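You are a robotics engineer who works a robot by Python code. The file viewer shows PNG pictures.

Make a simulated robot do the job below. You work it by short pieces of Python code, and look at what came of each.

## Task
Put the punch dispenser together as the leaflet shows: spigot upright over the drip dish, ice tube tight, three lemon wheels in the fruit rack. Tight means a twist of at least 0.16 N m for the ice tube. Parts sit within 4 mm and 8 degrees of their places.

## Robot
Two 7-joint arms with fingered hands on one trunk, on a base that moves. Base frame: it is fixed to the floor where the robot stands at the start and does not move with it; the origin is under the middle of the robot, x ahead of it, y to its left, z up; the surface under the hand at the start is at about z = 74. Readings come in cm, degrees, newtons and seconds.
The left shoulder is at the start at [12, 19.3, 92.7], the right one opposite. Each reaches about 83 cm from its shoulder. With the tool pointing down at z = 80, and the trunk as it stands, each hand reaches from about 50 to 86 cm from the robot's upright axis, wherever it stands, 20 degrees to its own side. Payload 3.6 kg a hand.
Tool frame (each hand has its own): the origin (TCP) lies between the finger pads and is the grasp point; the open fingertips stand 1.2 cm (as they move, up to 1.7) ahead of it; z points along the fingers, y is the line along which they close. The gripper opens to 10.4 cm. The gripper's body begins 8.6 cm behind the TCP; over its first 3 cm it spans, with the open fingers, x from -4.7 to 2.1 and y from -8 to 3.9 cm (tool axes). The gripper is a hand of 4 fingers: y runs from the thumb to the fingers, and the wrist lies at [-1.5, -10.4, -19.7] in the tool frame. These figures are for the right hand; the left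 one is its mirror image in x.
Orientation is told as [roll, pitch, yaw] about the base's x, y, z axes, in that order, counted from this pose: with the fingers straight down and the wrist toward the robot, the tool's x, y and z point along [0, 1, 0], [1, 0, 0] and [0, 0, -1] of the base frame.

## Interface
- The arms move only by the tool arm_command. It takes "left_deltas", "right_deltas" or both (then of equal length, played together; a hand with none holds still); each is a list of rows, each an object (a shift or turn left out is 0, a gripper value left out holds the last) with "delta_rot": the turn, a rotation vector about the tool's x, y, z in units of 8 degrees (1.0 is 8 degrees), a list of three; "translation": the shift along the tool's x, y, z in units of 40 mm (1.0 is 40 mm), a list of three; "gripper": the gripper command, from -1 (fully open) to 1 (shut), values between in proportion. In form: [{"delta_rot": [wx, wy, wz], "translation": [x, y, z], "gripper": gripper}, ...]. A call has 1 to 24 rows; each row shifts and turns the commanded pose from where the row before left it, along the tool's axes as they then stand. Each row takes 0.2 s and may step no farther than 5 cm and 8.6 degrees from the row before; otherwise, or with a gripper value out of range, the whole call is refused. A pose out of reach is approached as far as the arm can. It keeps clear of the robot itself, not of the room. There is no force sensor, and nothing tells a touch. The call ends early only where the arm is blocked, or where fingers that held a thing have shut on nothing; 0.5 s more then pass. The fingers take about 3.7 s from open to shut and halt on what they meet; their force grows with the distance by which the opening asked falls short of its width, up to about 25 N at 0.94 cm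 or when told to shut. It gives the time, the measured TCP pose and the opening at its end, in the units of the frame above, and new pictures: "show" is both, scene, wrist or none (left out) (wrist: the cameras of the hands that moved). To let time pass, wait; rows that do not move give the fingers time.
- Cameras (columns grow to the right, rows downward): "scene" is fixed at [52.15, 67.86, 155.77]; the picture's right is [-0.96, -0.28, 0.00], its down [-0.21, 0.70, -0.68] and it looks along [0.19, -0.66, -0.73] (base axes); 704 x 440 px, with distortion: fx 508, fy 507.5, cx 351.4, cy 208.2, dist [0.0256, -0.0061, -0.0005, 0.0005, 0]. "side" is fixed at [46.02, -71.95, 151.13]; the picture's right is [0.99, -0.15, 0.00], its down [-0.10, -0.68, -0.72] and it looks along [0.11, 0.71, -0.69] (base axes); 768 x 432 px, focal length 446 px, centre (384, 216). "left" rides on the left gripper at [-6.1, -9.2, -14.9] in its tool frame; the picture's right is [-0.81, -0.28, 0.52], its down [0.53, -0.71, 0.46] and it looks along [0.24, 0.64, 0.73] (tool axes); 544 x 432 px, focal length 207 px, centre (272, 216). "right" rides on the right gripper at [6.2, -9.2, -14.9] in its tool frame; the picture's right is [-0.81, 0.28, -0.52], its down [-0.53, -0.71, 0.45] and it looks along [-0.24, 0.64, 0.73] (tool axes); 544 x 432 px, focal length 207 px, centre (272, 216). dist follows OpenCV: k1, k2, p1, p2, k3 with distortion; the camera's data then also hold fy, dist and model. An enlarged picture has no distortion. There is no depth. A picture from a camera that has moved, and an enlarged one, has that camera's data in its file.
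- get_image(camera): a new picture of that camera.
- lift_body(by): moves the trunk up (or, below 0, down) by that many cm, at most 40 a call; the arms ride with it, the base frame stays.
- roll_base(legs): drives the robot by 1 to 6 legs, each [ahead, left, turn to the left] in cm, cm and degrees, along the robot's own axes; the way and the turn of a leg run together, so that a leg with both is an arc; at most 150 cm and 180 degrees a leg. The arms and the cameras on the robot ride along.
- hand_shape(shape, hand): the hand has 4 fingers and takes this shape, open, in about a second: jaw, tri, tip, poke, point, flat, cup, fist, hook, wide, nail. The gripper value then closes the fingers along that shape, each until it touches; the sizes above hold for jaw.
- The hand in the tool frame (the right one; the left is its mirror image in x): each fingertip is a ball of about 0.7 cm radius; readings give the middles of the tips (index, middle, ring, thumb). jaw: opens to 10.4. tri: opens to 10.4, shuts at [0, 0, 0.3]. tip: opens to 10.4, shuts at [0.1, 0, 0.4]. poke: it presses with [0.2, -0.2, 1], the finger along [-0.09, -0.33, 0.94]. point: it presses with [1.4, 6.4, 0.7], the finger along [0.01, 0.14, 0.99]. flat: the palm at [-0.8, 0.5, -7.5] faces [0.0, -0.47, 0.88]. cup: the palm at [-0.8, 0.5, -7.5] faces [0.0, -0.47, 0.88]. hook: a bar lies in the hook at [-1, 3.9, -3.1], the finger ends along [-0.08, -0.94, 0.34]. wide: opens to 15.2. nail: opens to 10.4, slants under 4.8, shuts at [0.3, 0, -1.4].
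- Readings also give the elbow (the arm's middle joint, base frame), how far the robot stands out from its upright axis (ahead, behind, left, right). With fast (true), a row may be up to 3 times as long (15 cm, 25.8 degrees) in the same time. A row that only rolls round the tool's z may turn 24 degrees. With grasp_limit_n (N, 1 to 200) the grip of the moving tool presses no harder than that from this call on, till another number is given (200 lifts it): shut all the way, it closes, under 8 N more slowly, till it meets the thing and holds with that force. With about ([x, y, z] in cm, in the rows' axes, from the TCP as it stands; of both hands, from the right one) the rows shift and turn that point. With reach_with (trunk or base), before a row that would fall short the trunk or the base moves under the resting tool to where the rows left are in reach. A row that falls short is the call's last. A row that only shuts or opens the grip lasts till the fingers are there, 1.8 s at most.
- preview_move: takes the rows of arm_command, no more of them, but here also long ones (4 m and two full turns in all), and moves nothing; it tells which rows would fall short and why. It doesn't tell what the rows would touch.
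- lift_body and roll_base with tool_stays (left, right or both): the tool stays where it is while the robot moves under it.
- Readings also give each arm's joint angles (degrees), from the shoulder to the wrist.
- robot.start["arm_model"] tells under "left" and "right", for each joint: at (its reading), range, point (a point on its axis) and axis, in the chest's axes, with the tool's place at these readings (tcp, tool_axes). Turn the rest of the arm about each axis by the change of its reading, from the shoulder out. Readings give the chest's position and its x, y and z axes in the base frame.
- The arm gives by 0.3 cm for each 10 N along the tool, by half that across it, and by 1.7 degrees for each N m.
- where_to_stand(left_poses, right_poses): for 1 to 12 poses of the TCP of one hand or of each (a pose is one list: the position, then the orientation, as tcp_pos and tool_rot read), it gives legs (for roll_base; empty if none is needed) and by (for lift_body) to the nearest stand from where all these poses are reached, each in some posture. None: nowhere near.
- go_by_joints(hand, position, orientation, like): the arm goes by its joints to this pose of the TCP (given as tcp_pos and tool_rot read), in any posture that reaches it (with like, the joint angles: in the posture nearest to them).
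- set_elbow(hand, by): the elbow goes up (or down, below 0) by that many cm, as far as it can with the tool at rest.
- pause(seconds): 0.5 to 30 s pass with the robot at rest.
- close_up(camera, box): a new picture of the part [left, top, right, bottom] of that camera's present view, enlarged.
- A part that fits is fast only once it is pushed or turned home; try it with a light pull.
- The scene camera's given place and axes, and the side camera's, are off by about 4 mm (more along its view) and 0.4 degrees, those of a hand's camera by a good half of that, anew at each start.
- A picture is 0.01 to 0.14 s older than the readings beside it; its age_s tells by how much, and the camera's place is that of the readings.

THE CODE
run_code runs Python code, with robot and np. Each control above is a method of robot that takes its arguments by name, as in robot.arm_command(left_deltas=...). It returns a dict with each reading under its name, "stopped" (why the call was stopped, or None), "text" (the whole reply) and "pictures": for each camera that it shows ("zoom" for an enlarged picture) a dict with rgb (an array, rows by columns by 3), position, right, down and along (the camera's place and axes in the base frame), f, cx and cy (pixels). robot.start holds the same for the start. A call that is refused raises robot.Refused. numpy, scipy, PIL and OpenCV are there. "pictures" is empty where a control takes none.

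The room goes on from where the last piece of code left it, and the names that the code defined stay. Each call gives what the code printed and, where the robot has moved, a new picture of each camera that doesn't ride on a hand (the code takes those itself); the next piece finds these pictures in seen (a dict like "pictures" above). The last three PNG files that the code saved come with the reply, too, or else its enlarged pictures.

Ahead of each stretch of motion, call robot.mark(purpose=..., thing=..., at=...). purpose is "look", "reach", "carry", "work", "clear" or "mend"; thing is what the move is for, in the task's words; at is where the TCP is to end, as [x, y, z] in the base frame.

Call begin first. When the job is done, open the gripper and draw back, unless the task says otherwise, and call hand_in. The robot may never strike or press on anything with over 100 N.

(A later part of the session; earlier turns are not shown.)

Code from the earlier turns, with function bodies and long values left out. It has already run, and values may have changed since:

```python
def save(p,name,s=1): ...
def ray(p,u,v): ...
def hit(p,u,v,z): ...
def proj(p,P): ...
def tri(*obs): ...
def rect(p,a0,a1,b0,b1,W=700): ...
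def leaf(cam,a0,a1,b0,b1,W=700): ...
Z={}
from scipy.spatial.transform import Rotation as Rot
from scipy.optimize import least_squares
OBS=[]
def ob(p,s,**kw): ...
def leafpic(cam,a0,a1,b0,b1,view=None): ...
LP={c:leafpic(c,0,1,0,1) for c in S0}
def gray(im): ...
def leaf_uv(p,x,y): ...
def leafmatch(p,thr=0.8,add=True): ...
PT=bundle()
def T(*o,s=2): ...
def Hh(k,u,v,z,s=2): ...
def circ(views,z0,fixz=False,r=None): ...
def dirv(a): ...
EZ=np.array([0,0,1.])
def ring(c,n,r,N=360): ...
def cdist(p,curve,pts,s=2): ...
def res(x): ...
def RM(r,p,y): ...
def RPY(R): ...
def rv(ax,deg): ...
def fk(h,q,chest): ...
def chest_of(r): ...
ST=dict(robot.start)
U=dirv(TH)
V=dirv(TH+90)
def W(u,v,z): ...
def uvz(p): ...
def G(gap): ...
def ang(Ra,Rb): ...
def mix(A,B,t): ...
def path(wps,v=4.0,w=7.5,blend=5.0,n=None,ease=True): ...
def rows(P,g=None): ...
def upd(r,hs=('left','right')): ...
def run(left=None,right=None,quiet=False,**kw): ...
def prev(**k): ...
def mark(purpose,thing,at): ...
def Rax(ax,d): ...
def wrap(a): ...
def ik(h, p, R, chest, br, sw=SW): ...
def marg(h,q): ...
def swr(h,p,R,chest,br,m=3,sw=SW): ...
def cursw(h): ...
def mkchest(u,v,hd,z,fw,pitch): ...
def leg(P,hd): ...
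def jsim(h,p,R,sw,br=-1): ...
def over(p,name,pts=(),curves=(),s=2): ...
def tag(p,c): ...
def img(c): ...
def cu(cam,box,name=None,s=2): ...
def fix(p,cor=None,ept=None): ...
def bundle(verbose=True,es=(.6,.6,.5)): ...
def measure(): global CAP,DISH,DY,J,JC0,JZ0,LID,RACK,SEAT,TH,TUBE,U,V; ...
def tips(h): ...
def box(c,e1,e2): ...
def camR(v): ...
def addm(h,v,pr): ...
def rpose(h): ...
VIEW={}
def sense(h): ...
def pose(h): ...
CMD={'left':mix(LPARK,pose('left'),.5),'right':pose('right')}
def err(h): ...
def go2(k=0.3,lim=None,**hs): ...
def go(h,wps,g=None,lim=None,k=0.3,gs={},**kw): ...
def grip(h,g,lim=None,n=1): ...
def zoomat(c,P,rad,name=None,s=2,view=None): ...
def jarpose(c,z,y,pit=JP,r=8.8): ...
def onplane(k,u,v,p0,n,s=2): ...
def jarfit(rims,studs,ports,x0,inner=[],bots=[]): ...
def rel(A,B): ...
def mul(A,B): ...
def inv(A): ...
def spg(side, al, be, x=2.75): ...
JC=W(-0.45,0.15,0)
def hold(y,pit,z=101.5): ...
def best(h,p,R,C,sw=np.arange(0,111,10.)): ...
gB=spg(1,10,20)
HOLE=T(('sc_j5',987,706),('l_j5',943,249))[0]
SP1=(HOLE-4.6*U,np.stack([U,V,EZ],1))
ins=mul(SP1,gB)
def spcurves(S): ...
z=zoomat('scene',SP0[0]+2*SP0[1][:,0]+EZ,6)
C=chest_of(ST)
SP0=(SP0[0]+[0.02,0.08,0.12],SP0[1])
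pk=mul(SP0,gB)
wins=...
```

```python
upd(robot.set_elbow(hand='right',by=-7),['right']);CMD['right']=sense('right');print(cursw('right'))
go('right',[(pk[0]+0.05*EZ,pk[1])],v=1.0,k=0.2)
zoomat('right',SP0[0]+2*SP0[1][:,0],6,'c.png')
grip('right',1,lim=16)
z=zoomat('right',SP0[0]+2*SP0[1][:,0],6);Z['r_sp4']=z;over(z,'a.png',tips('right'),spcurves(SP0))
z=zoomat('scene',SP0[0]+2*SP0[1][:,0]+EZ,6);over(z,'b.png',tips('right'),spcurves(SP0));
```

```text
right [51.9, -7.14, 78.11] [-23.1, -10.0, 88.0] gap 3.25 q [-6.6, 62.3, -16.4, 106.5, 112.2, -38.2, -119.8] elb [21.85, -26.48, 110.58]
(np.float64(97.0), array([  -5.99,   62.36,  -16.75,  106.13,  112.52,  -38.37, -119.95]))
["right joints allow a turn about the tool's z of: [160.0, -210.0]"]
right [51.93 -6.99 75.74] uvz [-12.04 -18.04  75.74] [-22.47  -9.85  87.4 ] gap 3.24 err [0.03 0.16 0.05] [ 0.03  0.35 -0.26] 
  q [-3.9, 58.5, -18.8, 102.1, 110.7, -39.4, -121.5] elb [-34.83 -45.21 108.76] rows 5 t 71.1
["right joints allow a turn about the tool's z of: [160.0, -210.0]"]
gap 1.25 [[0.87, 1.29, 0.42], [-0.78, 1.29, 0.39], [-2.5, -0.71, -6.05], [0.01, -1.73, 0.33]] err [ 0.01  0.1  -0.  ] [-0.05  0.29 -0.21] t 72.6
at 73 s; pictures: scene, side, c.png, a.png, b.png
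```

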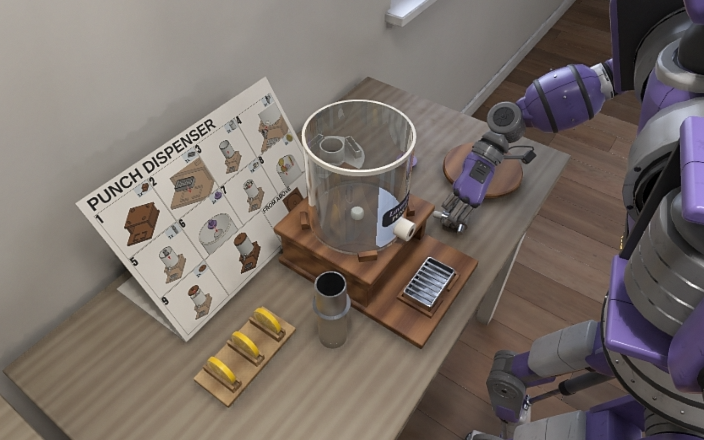

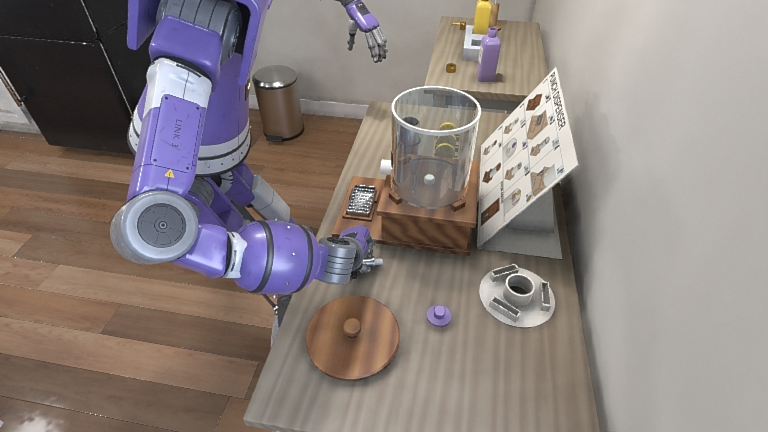

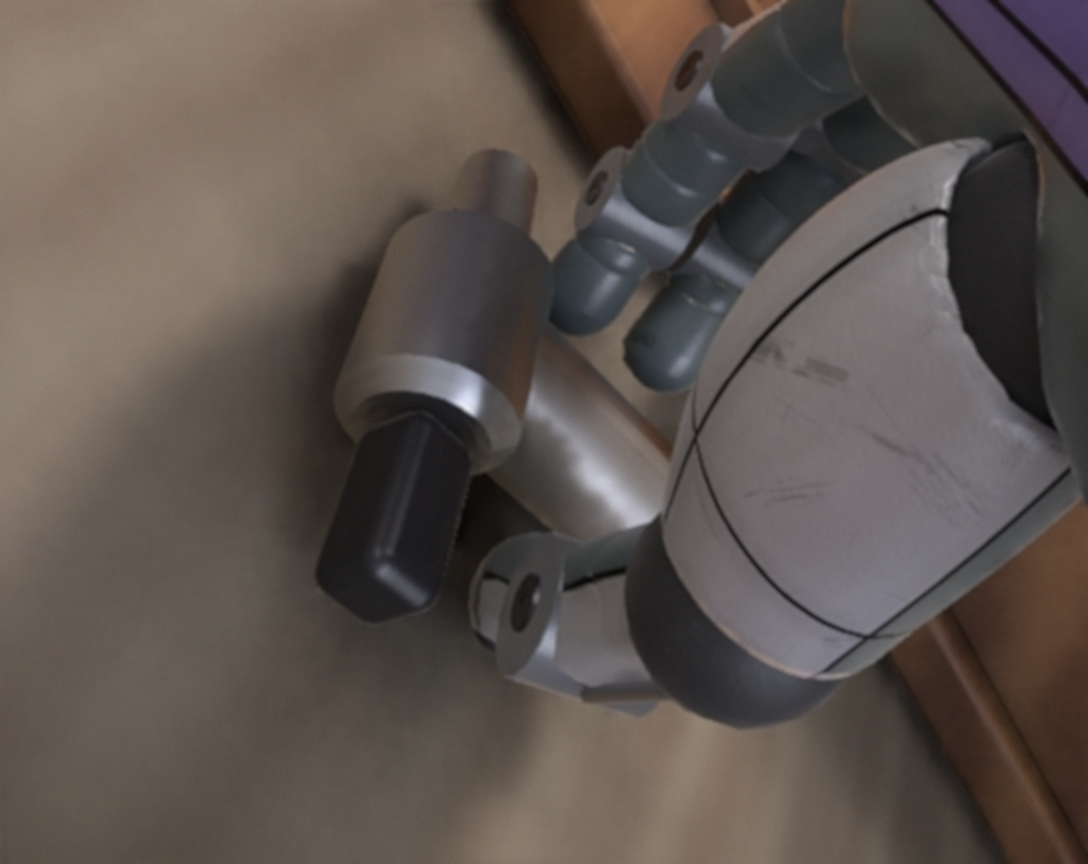

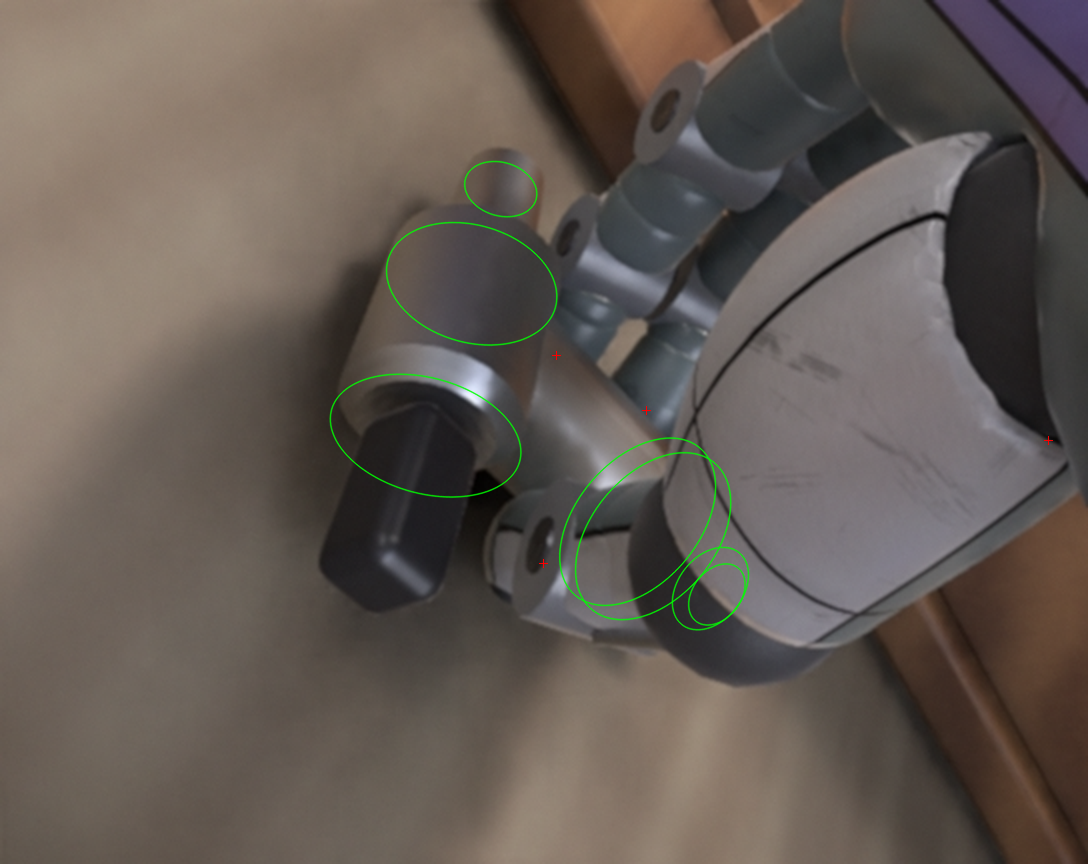

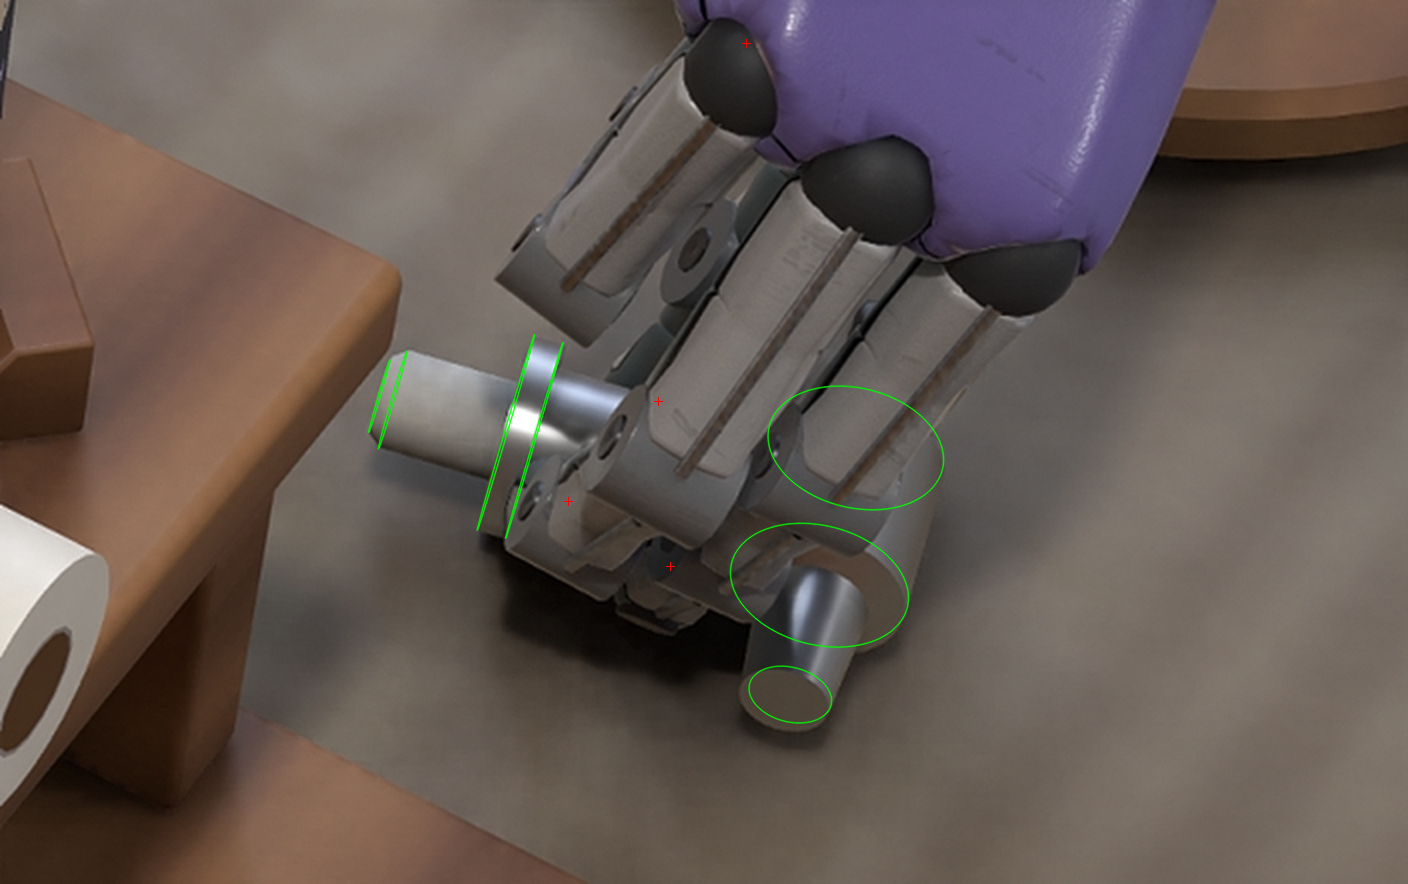

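```python
gB2=rel(SP0,pose('right'));ins=mul(SP1,gB2);pk=CMD['right']
wins=[(pk[0]+2*EZ,pk[1]),(W(-15.5,-17,81.5),pk[1]),(W(-17.5,-9,82.5),mix(pk,ins,.08)[1]),(W(-17.8,-1,84.5),mix(pk,ins,.4)[1]),(ins[0]-3.6*U,ins[1]),(ins[0]-2.8*U,ins[1])]
prev(right=wins+[ins])
mark('carry','spigot',ins[0])
go('right',wins[:4],v=3,w=6,blend=[1.5,4,4]);print(cursw('right'))
prev(right=wins[4:]+[ins])
```

```text
every row is in reach
right fingertips at the last pose, as now bent (base frame): [[55.2, 11.0, 86.9], [56.9, 11.0, 87.0], [58.3, 17.1, 90.1], [55.9, 10.6, 89.9]]
["right joints allow a turn about the tool's z of: [30.0, -200.0]"]
right [51.93 10.89 84.65] uvz [-17.78  -1.1   84.65] [-18.37  26.33  82.2 ] gap 1.22 err [-0.01 -0.1   0.15] [-0.33  0.05  0.14] 
  q [19.8, 22.9, -48.8, 134.7, 10.7, -99.0, -41.4] elb [-31.89 -27.8   95.84] rows 12 t 75.7
(np.float64(21.0), array([ 19.49,  22.6 , -47.88, 134.62,  10.77, -99.03, -42.25]))
every row is in reach
right fingertips at the last pose, as now bent (base frame): [[55.3, 11.1, 86.7], [57.0, 11.2, 86.8], [58.5, 17.8, 89.7], [56.0, 10.8, 89.7]]
at 76 s; pictures: scene, side
```

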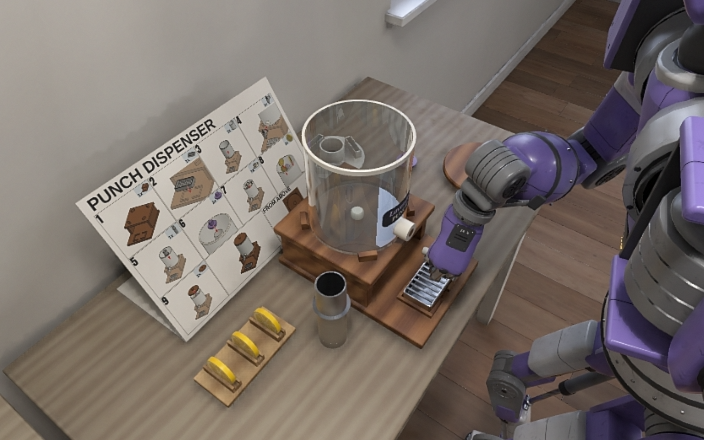

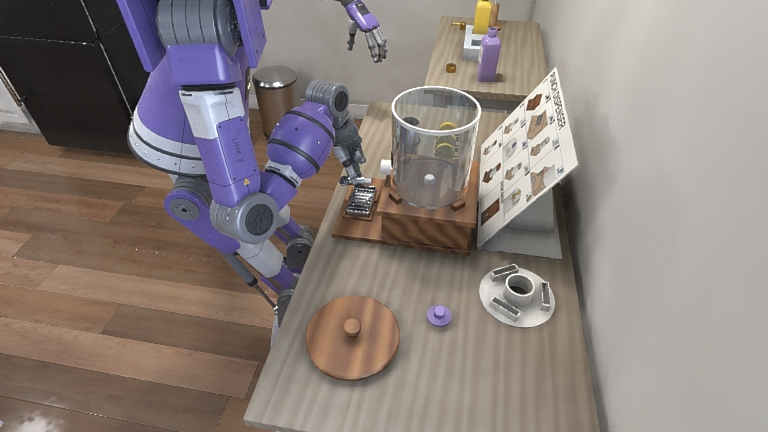

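```python
def djar(P):
    P=np.atleast_2d(P);r=np.linalg.norm(P[:,:2]-JC[:2],axis=1)-9.1;dz=P[:,2]-105
    return np.hypot(np.maximum(r,0),np.maximum(dz,0))
def armclear(e,w):
    t=np.array([0,.3,.5,.6,.7,.85,1]);rad=np.array([7.5,5,6.5,7.3,7.0,5.5,6])
    return (djar(e+t[:,None]*(w-e))-rad).min()
C=chest_of(ST);sw=np.arange(20,121,10.)
for p,R in path([CMD['right']]+wins[4:]+[ins],v=3,w=6):
    q,e,w_=ik('right',p,R,C,-1,sw);print(uvz(p),[f"{armclear(x,w_):.0f}{'' if m>0 else 'x'}" for x,m in zip(e,marg('right',q))])
```

```text
[-17.79  -1.03  84.55] ['7', '7', '7', '7', '7', '6', '6', '5', '5', '4', '4']
[-17.77  -0.95  84.73] ['7', '7', '7', '7', '7', '6', '5', '4', '4', '4', '4']
[-17.74  -0.79  85.1 ] ['7', '7', '7', '6', '5', '4', '4', '3', '3', '4', '4']
[-17.69  -0.61  85.51] ['8', '7', '6', '5', '4', '3', '3', '2', '3', '3', '4']
[-17.65  -0.44  85.92] ['8x', '7x', '6x', '4', '3', '2', '2', '2', '2', '3', '4']
[-17.61  -0.26  86.33] ['8x', '7x', '5x', '4x', '3', '2', '1', '1', '2', '3', '4']
[-17.57  -0.08  86.74] ['8x', '6x', '5x', '3x', '2x', '1', '1', '1', '2', '3', '4']
[-17.52   0.1   87.15] ['8x', '6x', '5x', '3x', '2x', '1x', '1', '1', '2', '3', '4']
[-17.48   0.27  87.56] ['8x', '6x', '5x', '4x', '2x', '1x', '0', '1', '2', '3', '4']
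[-17.4    0.45  87.97] ['8x', '6x', '5x', '4x', '2x', '-0x', '-0x', '1', '2', '3', '5']
[-16.61   0.59  88.29] ['8x', '6x', '5x', '4x', '1x', '-1x', '-1x', '1', '2', '3', '4']
[-14.74   0.59  88.29] ['6x', '5x', '4x', '3x', '1x', '-0x', '-1x', '0', '1', '2', '3']
[-13.8    0.59  88.29] ['6x', '4x', '3x', '2x', '1x', '-0x', '-0x', '-0', '1', '2', '3']
at 76 s; pictures: none, as the robot has not moved
```

```python
_,_,PJ,AJ=fk('right',ST['right_joint angles'],C);e,w_=PJ[3],PJ[5];ax=AJ[4]*np.sign(AJ[4]@(w_-e))
z=zoomat('side',(e+w_)/2,22)
def sph(p,c,r): return ring(c,c-fix(p)['position'],r)
over(z,'a.png',[e,w_],[sph(z,w_-12*ax,7),sph(z,e,6),sph(z,w_,5)])
z=zoomat('right',pose('right')[0],6);over(z,'b.png',tips('right'),spcurves(mul(pose('right'),inv(gB2))));
```

```text
at 76 s; pictures: a.png, b.png
```

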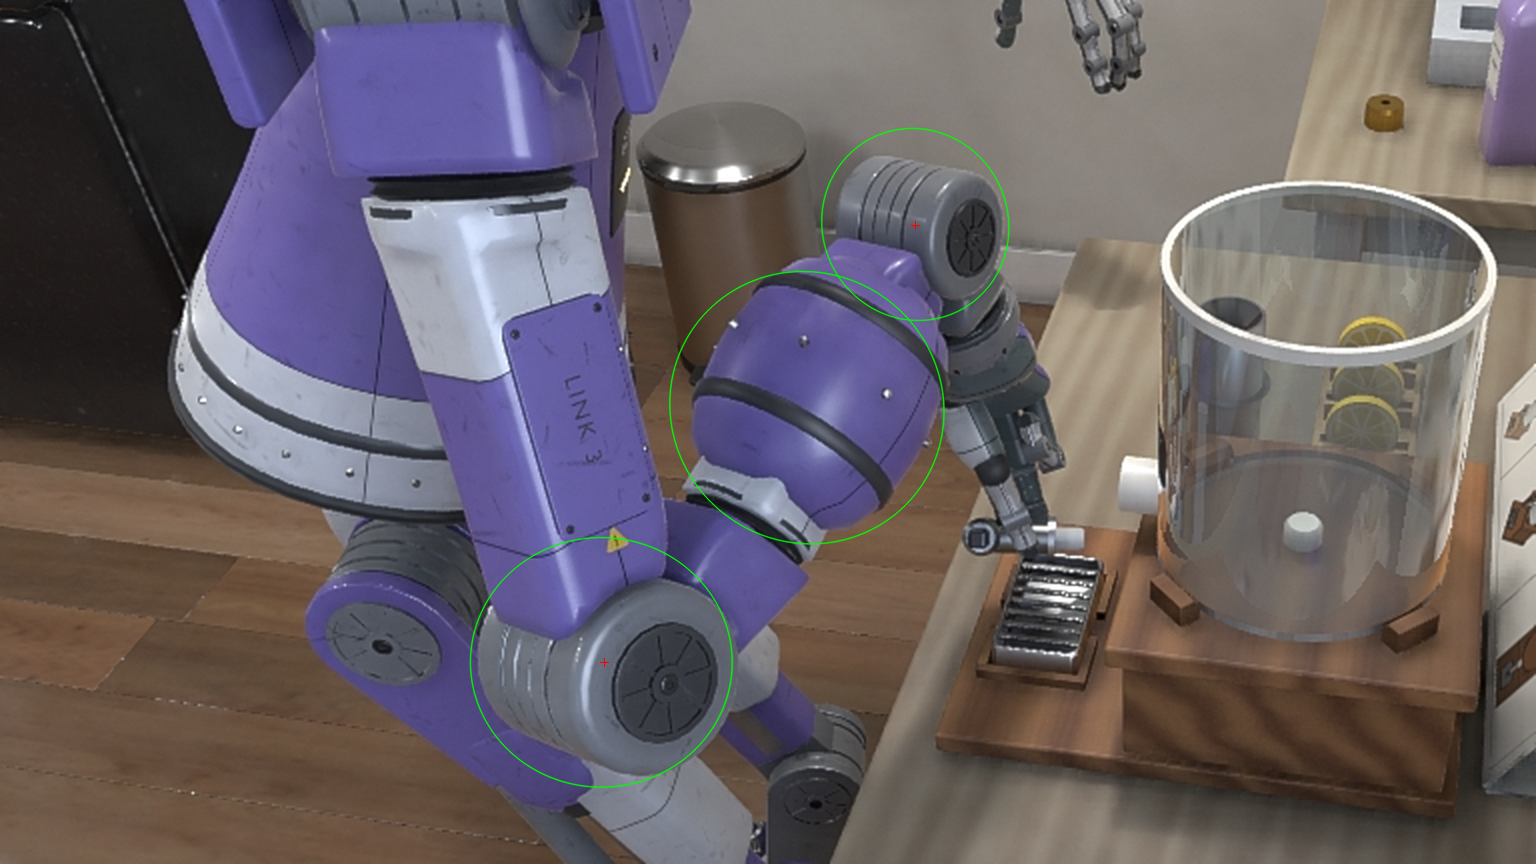

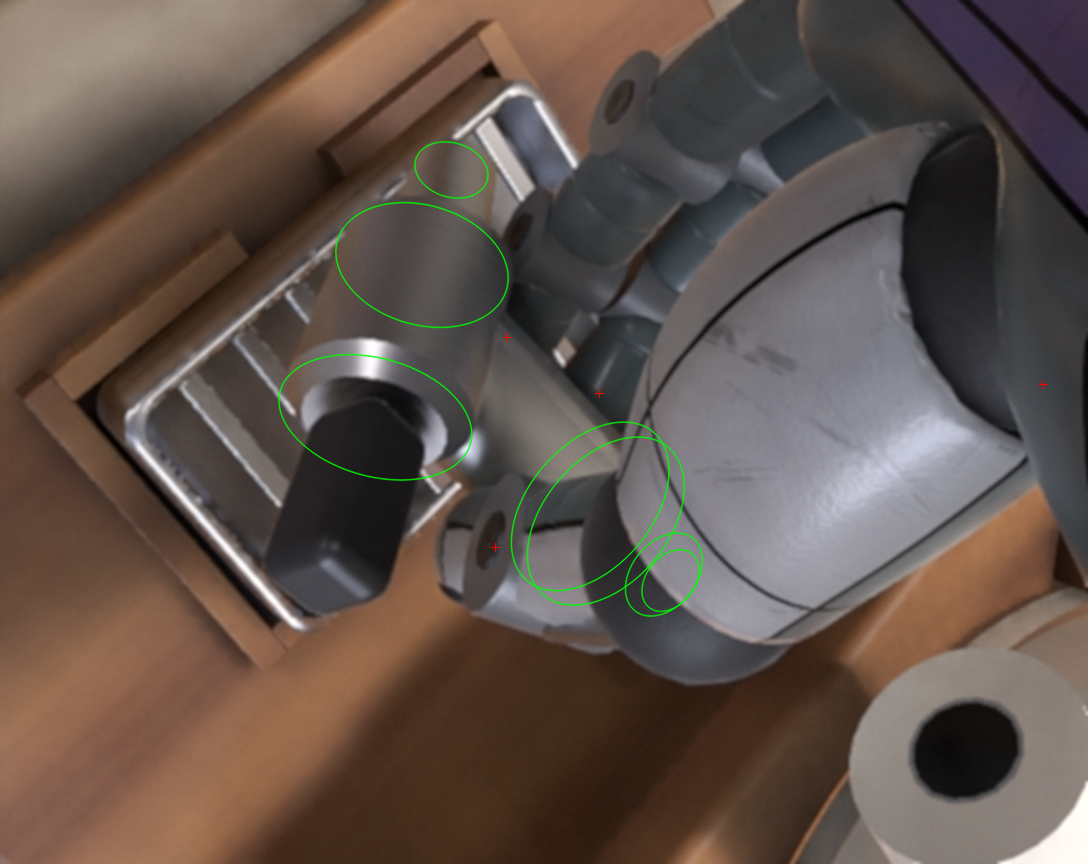

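```python
def armclear(e,w):
    t=np.array([0,.3,.45,.55,.7,.8,1]);rad=np.array([6.3,4.5,5.2,6.2,6.3,5.5,5])
    return (djar(e+t[:,None]*(w-e))-rad).min()
def clr(h):
    _,_,PJ,_=fk(h,ST[h+'_joint angles'],chest_of(ST));return round(armclear(PJ[3],PJ[5]),1)
Z['r_port']=zoomat('right',HOLE,3);over(Z['r_port'],'c.png',[HOLE],[ring(HOLE,U,1.7)])
w=[(W(-19.5,0,87),mix(CMD['right'],ins,.45)[1]),(ins[0]-5*U,ins[1])]
prev(right=w+[ins])
go('right',w,v=3,w=5);print(cursw('right')[0],clr('right'),ST['chest position'])
p,R=pose('right');S=mul(pose('right'),inv(gB2))
z=zoomat('side',S[0]+5*U,8);Z['si_s5']=z;over(z,'a.png',[HOLE],spcurves(S))
z=zoomat('left',S[0]+5*U,8);Z['l_s5']=z;over(z,'b.png',[HOLE],spcurves(S));
```

```text
every row is in reach
right fingertips at the last pose, as now bent (base frame): [[55.3, 11.1, 86.7], [57.0, 11.2, 86.8], [58.5, 17.8, 89.7], [56.0, 10.8, 89.7]]
["right joints allow a turn about the tool's z of: [40.0, -70.0]"]
right [51.43 12.71 88.22] uvz [-18.84   0.46  88.22] [-20.35  80.17  70.55] gap 1.16 err [-0.07 -0.11 -0.07] [-0.02  0.22 -0.03] 
  q [84.4, -7.5, -114.9, 94.3, 71.3, -115.5, 16.5] elb [-11.34  -6.05 111.75] rows 13 t 78.8
87.0 1.3 [28.77, 19.61, 126.19]
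at 79 s; pictures: scene, side, c.png, a.png, b.png
```

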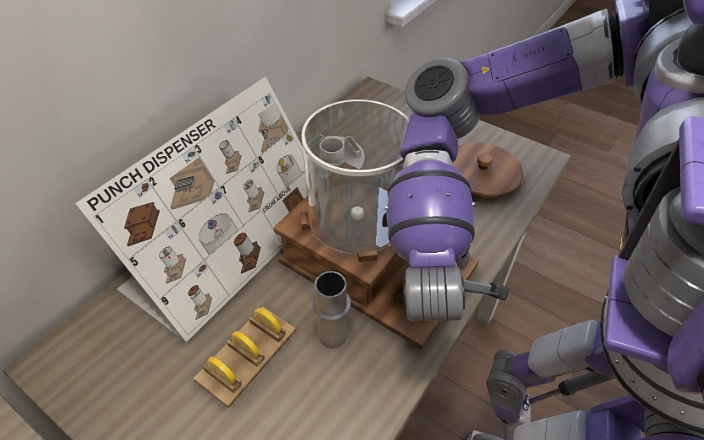

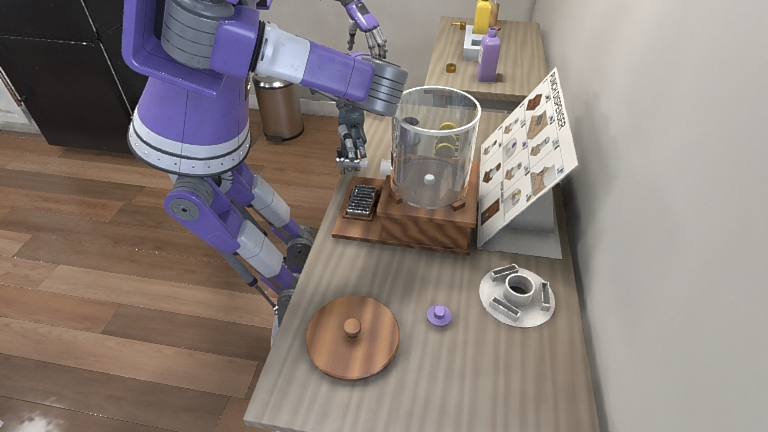

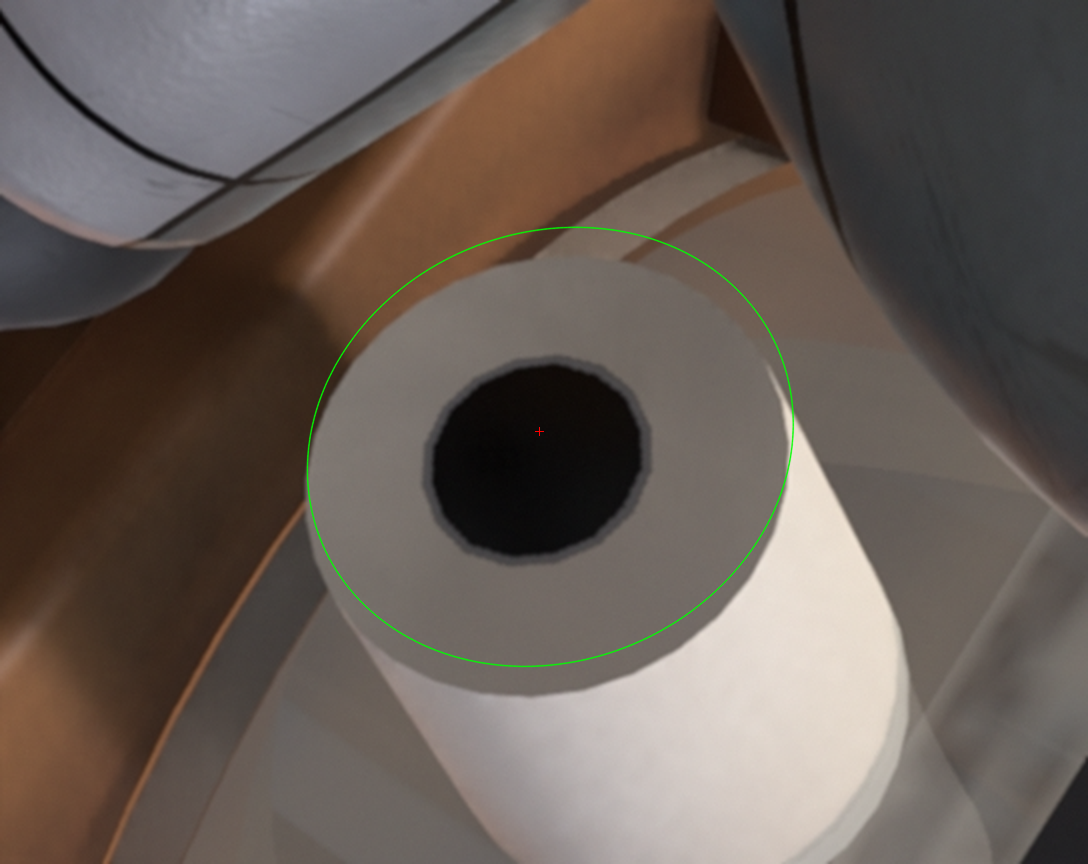

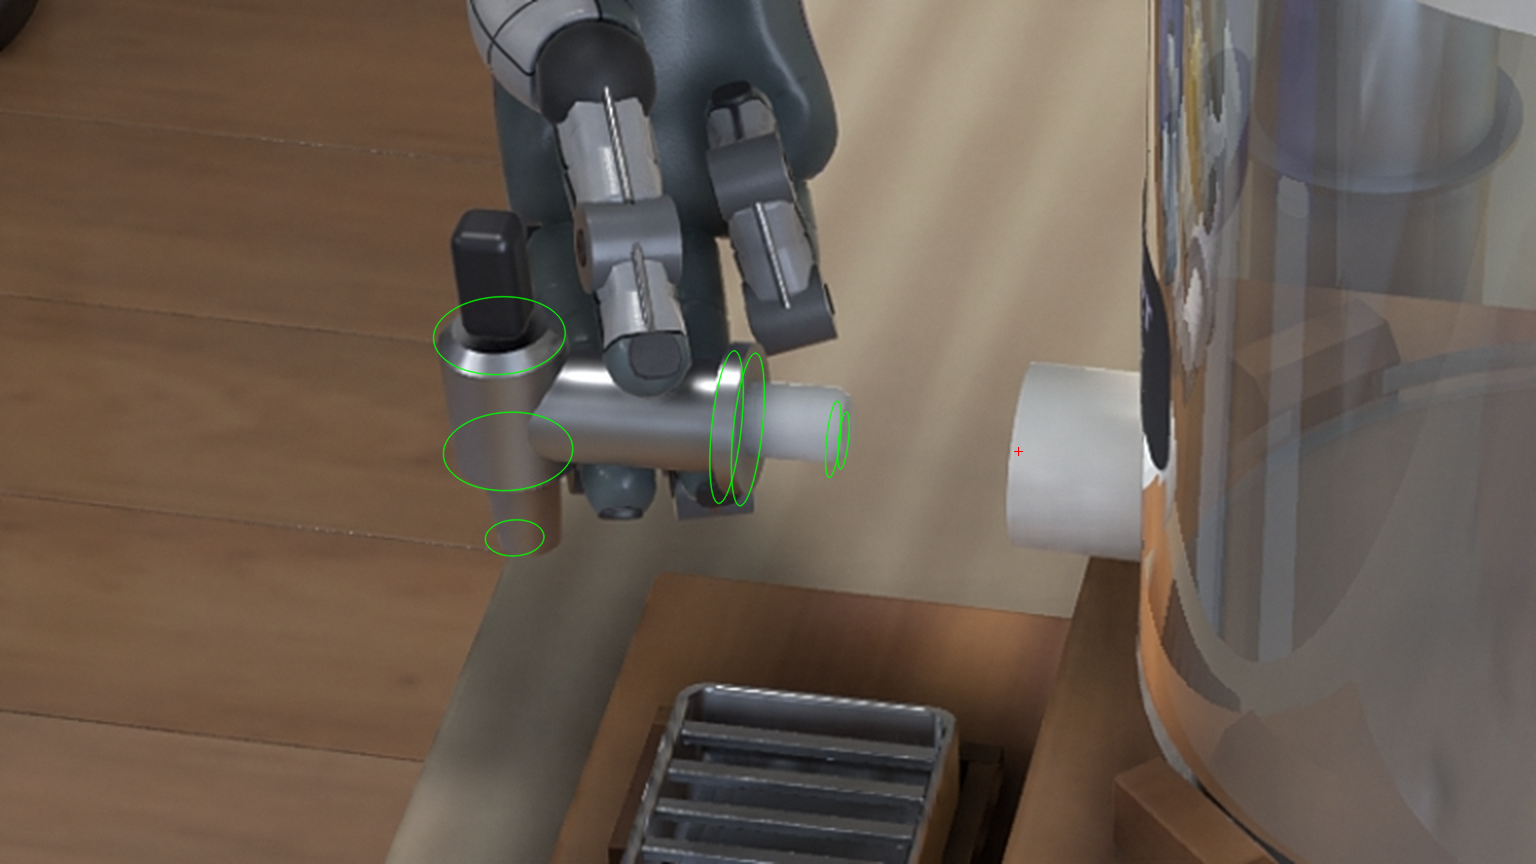

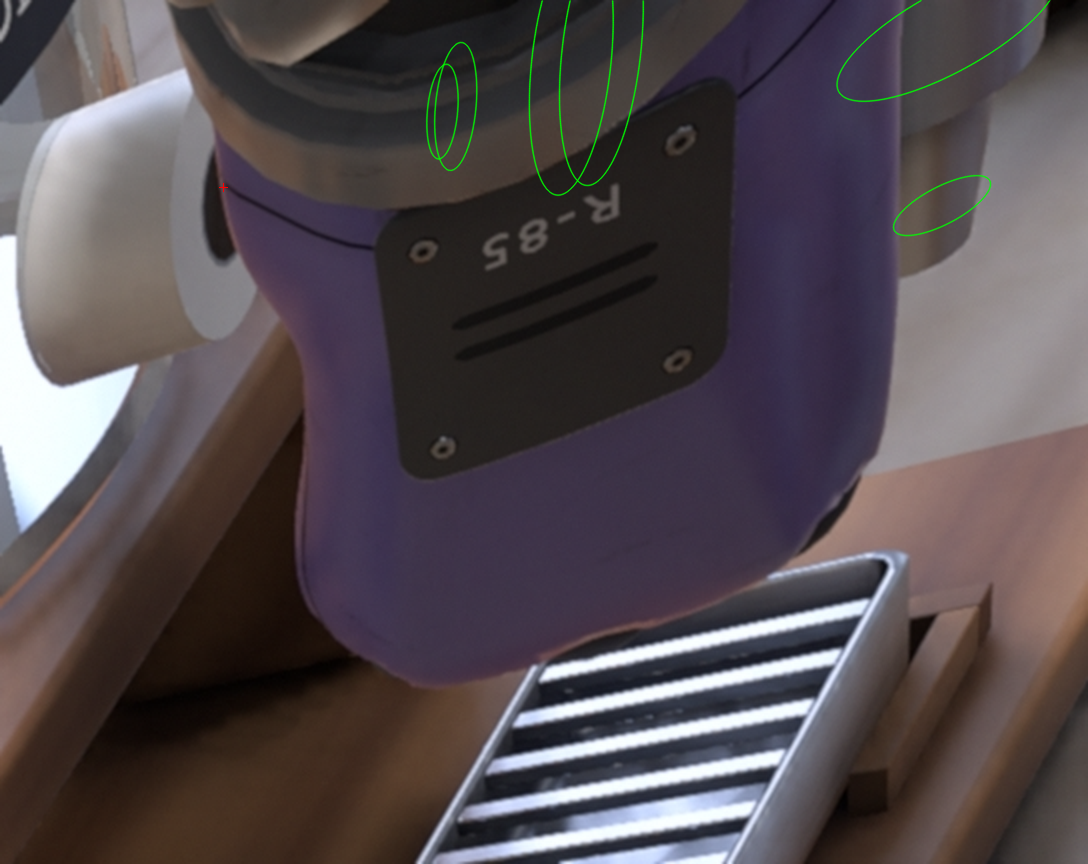

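```python
upd(robot.set_elbow(hand='right',by=6),['right']);CMD['right']=sense('right');print(cursw('right')[0],clr('right'))
S=mul(pose('right'),inv(gB2))
Z['si_s6']=zoomat('side',S[0]+5*U,4.5,'a.png')
Z['r_s6']=zoomat('right',S[0]+4*U,7,'b.png')
Z['sc_s6']=zoomat('scene',S[0]+5*U,8,'c.png')
```

```text
right [51.36, 12.73, 88.32] [-20.5, 80.1, 70.6] gap 1.15 q [98.6, -16.0, -128.3, 94.5, 87.4, -98.5, 20.0] elb [58.08, 7.49, 118.48]
109.0 5.3
at 80 s; pictures: scene, side, a.png, b.png, c.png
```

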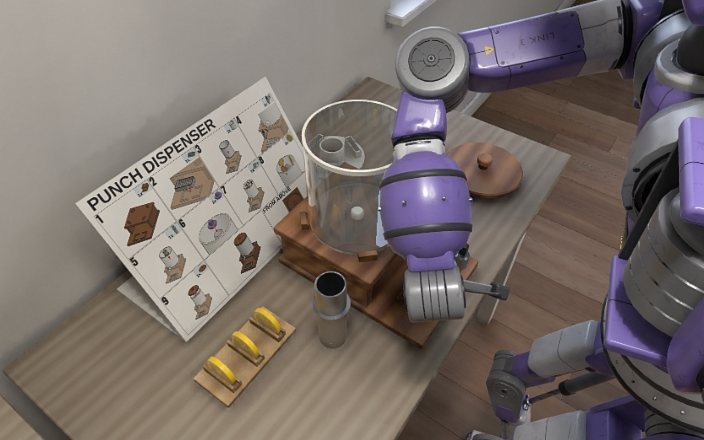

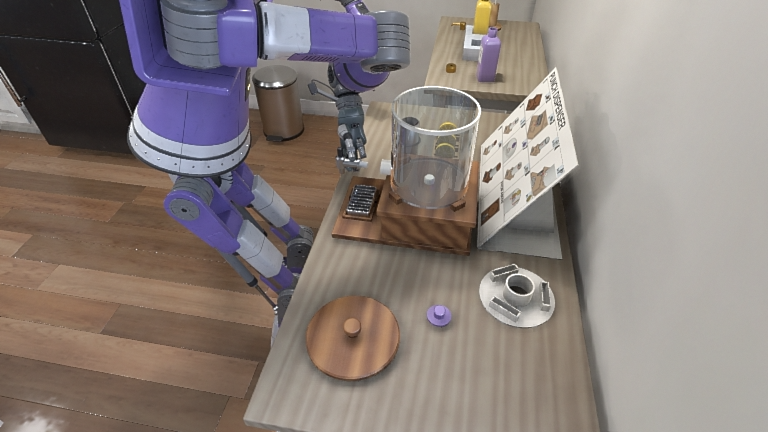

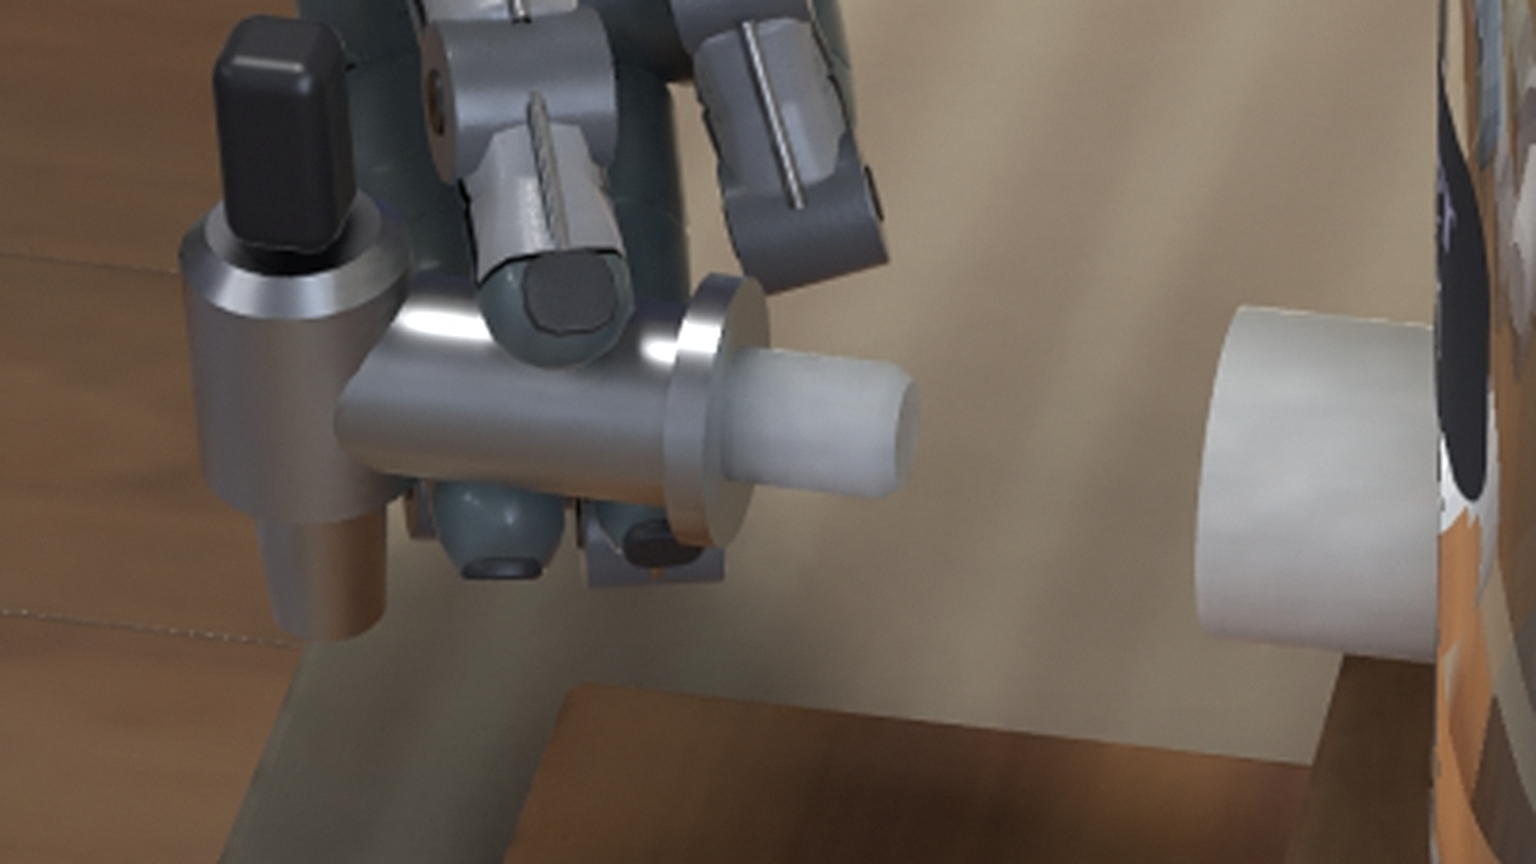

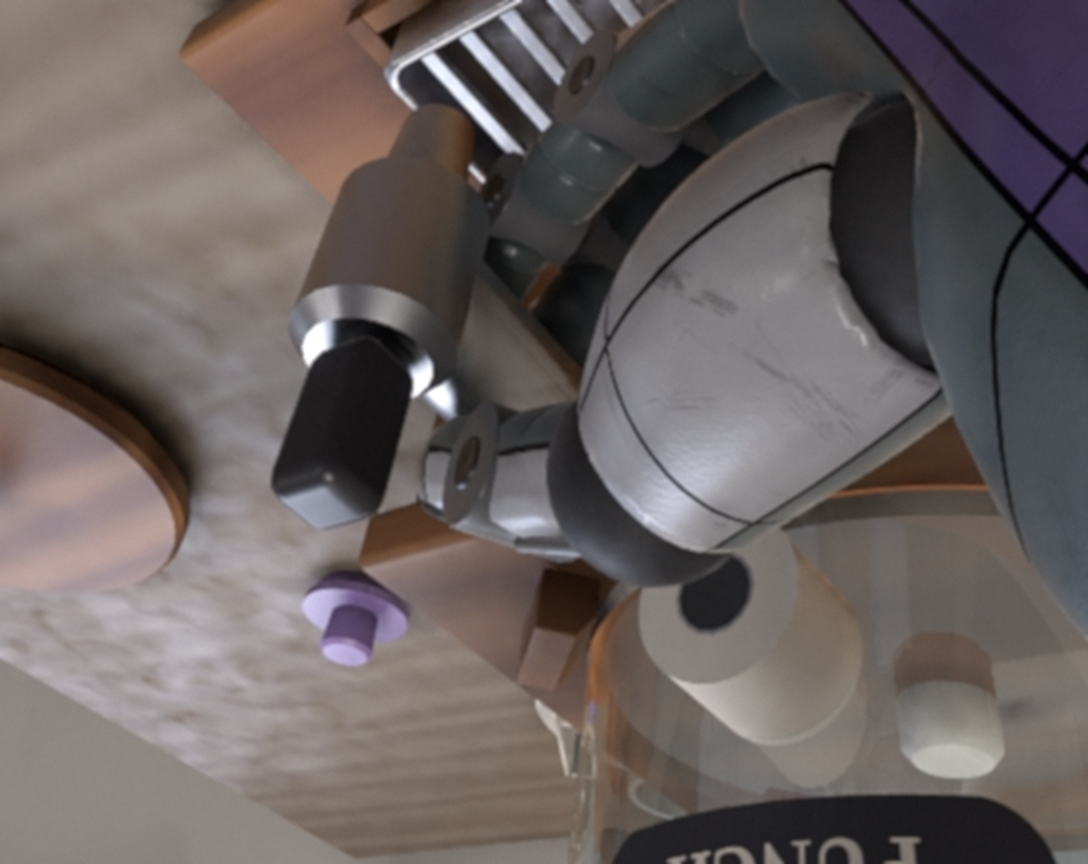

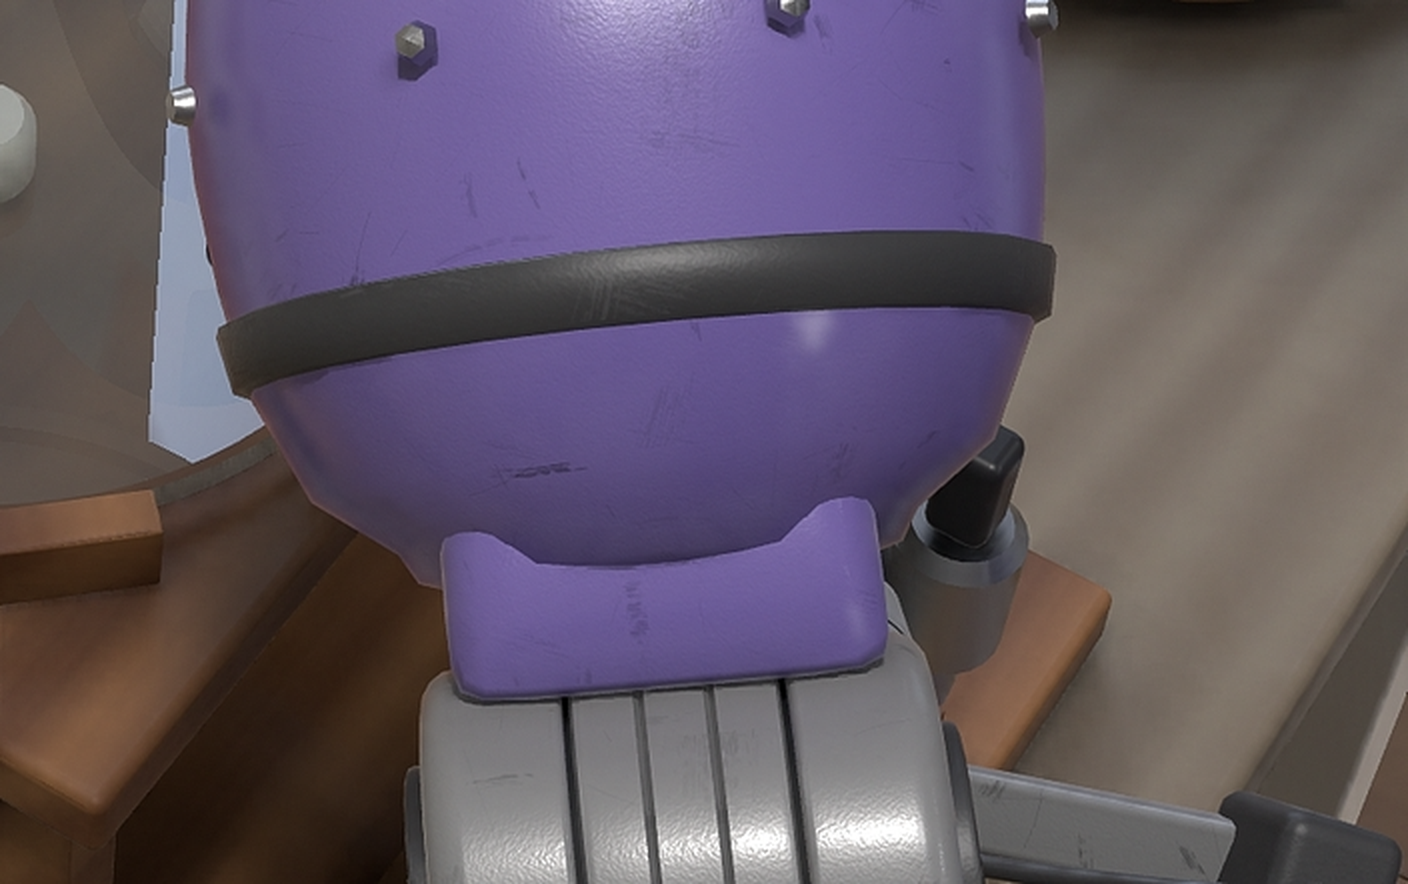

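```python
ob(Z['r_port'],2,hole=(537,459));ob(Z['r_s6'],2,hole=(714,592),cap=(346,652),stud=(951,761));ob(Z['sc_j5'],2,hole=(987,706),stud=(711,590));ob(Z['l_j5'],2,hole=(943,249),stud=(559,431));ob(Z['si_j5'],2,stud=(741,587));ob(Z['si_s6'],2,hole=(1228,470))
OBS[:]=[o for o in OBS if not(o[0] is Z['si_st'] and o[1]=='fBR')]
PT.update(bundle(es=(.03,.03,.03)));print(uvz(PT['hole']),uvz(PT['stud']),PT['cap'])
SR=dict(fl=([4.6,0,0],[1,0,0],1.4),flb=([4.2,0,0],[1,0,0],1.4),bt=([0,0,1.51],[0,0,1],1.2),bb=([0,0,-1.13],[0,0,1],1.2),nz=([0,0,-3.17],[0,0,1],.6))
SPt=dict(tip=[6.39,0,0],hd=[0,0,3.87])
def spfit(S,rings,pts,lines=[]):
    def mk(x): return S[0]+x[:3],Rot.from_rotvec(np.radians(x[3:])).as_matrix()@S[1]
    def res(x):
        o,R=mk(x);r=[]
        for k,n,P in rings: c,a,rad=SR[n];r+=list(cdist(Z[k],ring(o+R@c,R@a,rad),P))
        for k,n,uv in pts: r+=list((proj(fix(Z[k]),o+R@SPt[n])[0]*2-uv)*(.5 if n=='hd' else 1))
        for k,P in lines:
            for u,v in P:
                oo,d=ray(fix(Z[k]),u/2,v/2);n=np.cross(d,R[:,0]);n/=np.linalg.norm(n);r.append((abs((o-oo)@n)-1.05)*60)
        return np.r_[r,x*1e-2]
    s=least_squares(res,np.zeros(6),loss='soft_l1',f_scale=2);o,R=mk(s.x)
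    print('origin',uvz(o),'tip',uvz(o+6.39*R[:,0]),'rpy in stand',Rot.from_matrix(np.stack([U,V,EZ],1).T@R).as_euler('xyz',degrees=True),s.fun[:-6].round(1));return o,R
SP=spfit(S,[('si_s6','fl',[(749,278),(722,546),(704,450)]),('si_s6','bt',[(180,262),(290,318),(412,240)]),('si_s6','nz',[(330,641)]),('si_s6','bb',[(305,521)]),('r_s6','bt',[(290,330),(345,284),(450,375),(420,302)]),('r_s6','nz',[(435,104),(474,130)]),('r_s6','bb',[(350,175)]),('sc_s6','bt',[(1029,540),(965,587)])],[('si_s6','tip',(908,432)),('si_s6','hd',(280,43)),('r_s6','hd',(325,500)),('sc_s6','hd',(990,447))],[('r_s6',[(487,262),(580,372)])])
over(Z['si_s6'],'a.png',[PT['hole']],spcurves(SP));over(Z['r_s6'],'b.png',[PT['hole']],spcurves(SP));
```

```text
scene 6 0.8 1.5 | side 4 1.51 3.92 | left 6 0.41 0.96 | right 5 0.51 0.74 | scene 13 0.1 0.24 | right 13 0.11 0.25 | left 13 0.11 0.23 | side 13 0.1 0.19 | scene 10 0.31 0.64 | side 12 0.35 0.72 | right 12 1.04 2.64 | left 6 0.11 0.22 | right 4 0.09 0.16 | right 6 0.49 1.37 | right 12 0.59 1.25 | left 11 0.49 1.22 | left 8 0.1 0.2 | left 6 0.28 0.56 | right 2 0.53 0.7 | left 11 0.06 0.14 | right 1 0.09 0.1 | right 3 0.35 0.61 | scene 2 0.5 0.72 | left 2 0.79 1.56 | side 1 0.42 0.59 | side 1 0.12 0.14 | 
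Q [[ 0.02  0.01 -0.06  0.03  0.08  0.1 ]
 [-0.01 -0.01 -0.    0.05 -0.02 -0.02]
 [-0.03 -0.02  0.06 -0.04 -0.1  -0.11]
 [ 0.02  0.01  0.    0.01  0.07  0.02]
 [-0.04 -0.06  0.03  0.08 -0.06  0.  ]
 [ 0.07  0.07 -0.07 -0.16  0.05  0.  ]
 [ 0.02 -0.09 -0.    0.1  -0.02  0.02]
 [-0.02  0.09  0.02 -0.1  -0.04 -0.05]
 [-0.02 -0.    0.    0.07  0.06 -0.04]]
scene [ 0.11 -0.22 -0.06 -0.26  0.08 -0.27] [0.13 0.12 0.14 0.06 0.08 0.07]
side [ 0.06 -0.21 -0.21  0.18  0.09 -0.07] [0.13 0.14 0.14 0.07 0.07 0.06]
left [ 0.18 -0.17  0.13  0.25  0.1  -0.01] [0.06 0.07 0.09 0.07 0.07 0.07]
right [-0.03  0.11 -0.22  0.11 -0.05 -0.36] [0.04 0.05 0.08 0.08 0.07 0.08]
cost 153.91082484739982 ept {0: array([ 0.  , -0.  ,  0.01]), 1: array([0., 0., 0.])} [0.03 0.03 0.03] pt sd [0.06 0.05 0.08]
[-11.73   0.11  88.4 ] [-0.4   0.04 86.98] [ 64.84 -22.88  76.98]
origin [-21.49   0.39  88.23] tip [-15.1    0.22  88.35] rpy in stand [-0.45 -1.07 -1.54] [-1.4 -2.5 -0.3 -1.   4.8  0.3 -2.3 -1.  -1.5  6.2 -7.2  5.7  1.3 -2.3  1.7  0.2 -1.2 -1.4 -0.2 -2.1  4.6  0.8  0.1 -3.   1.4 -0.8 -5.9]
at 80 s; pictures: a.png, b.png
```

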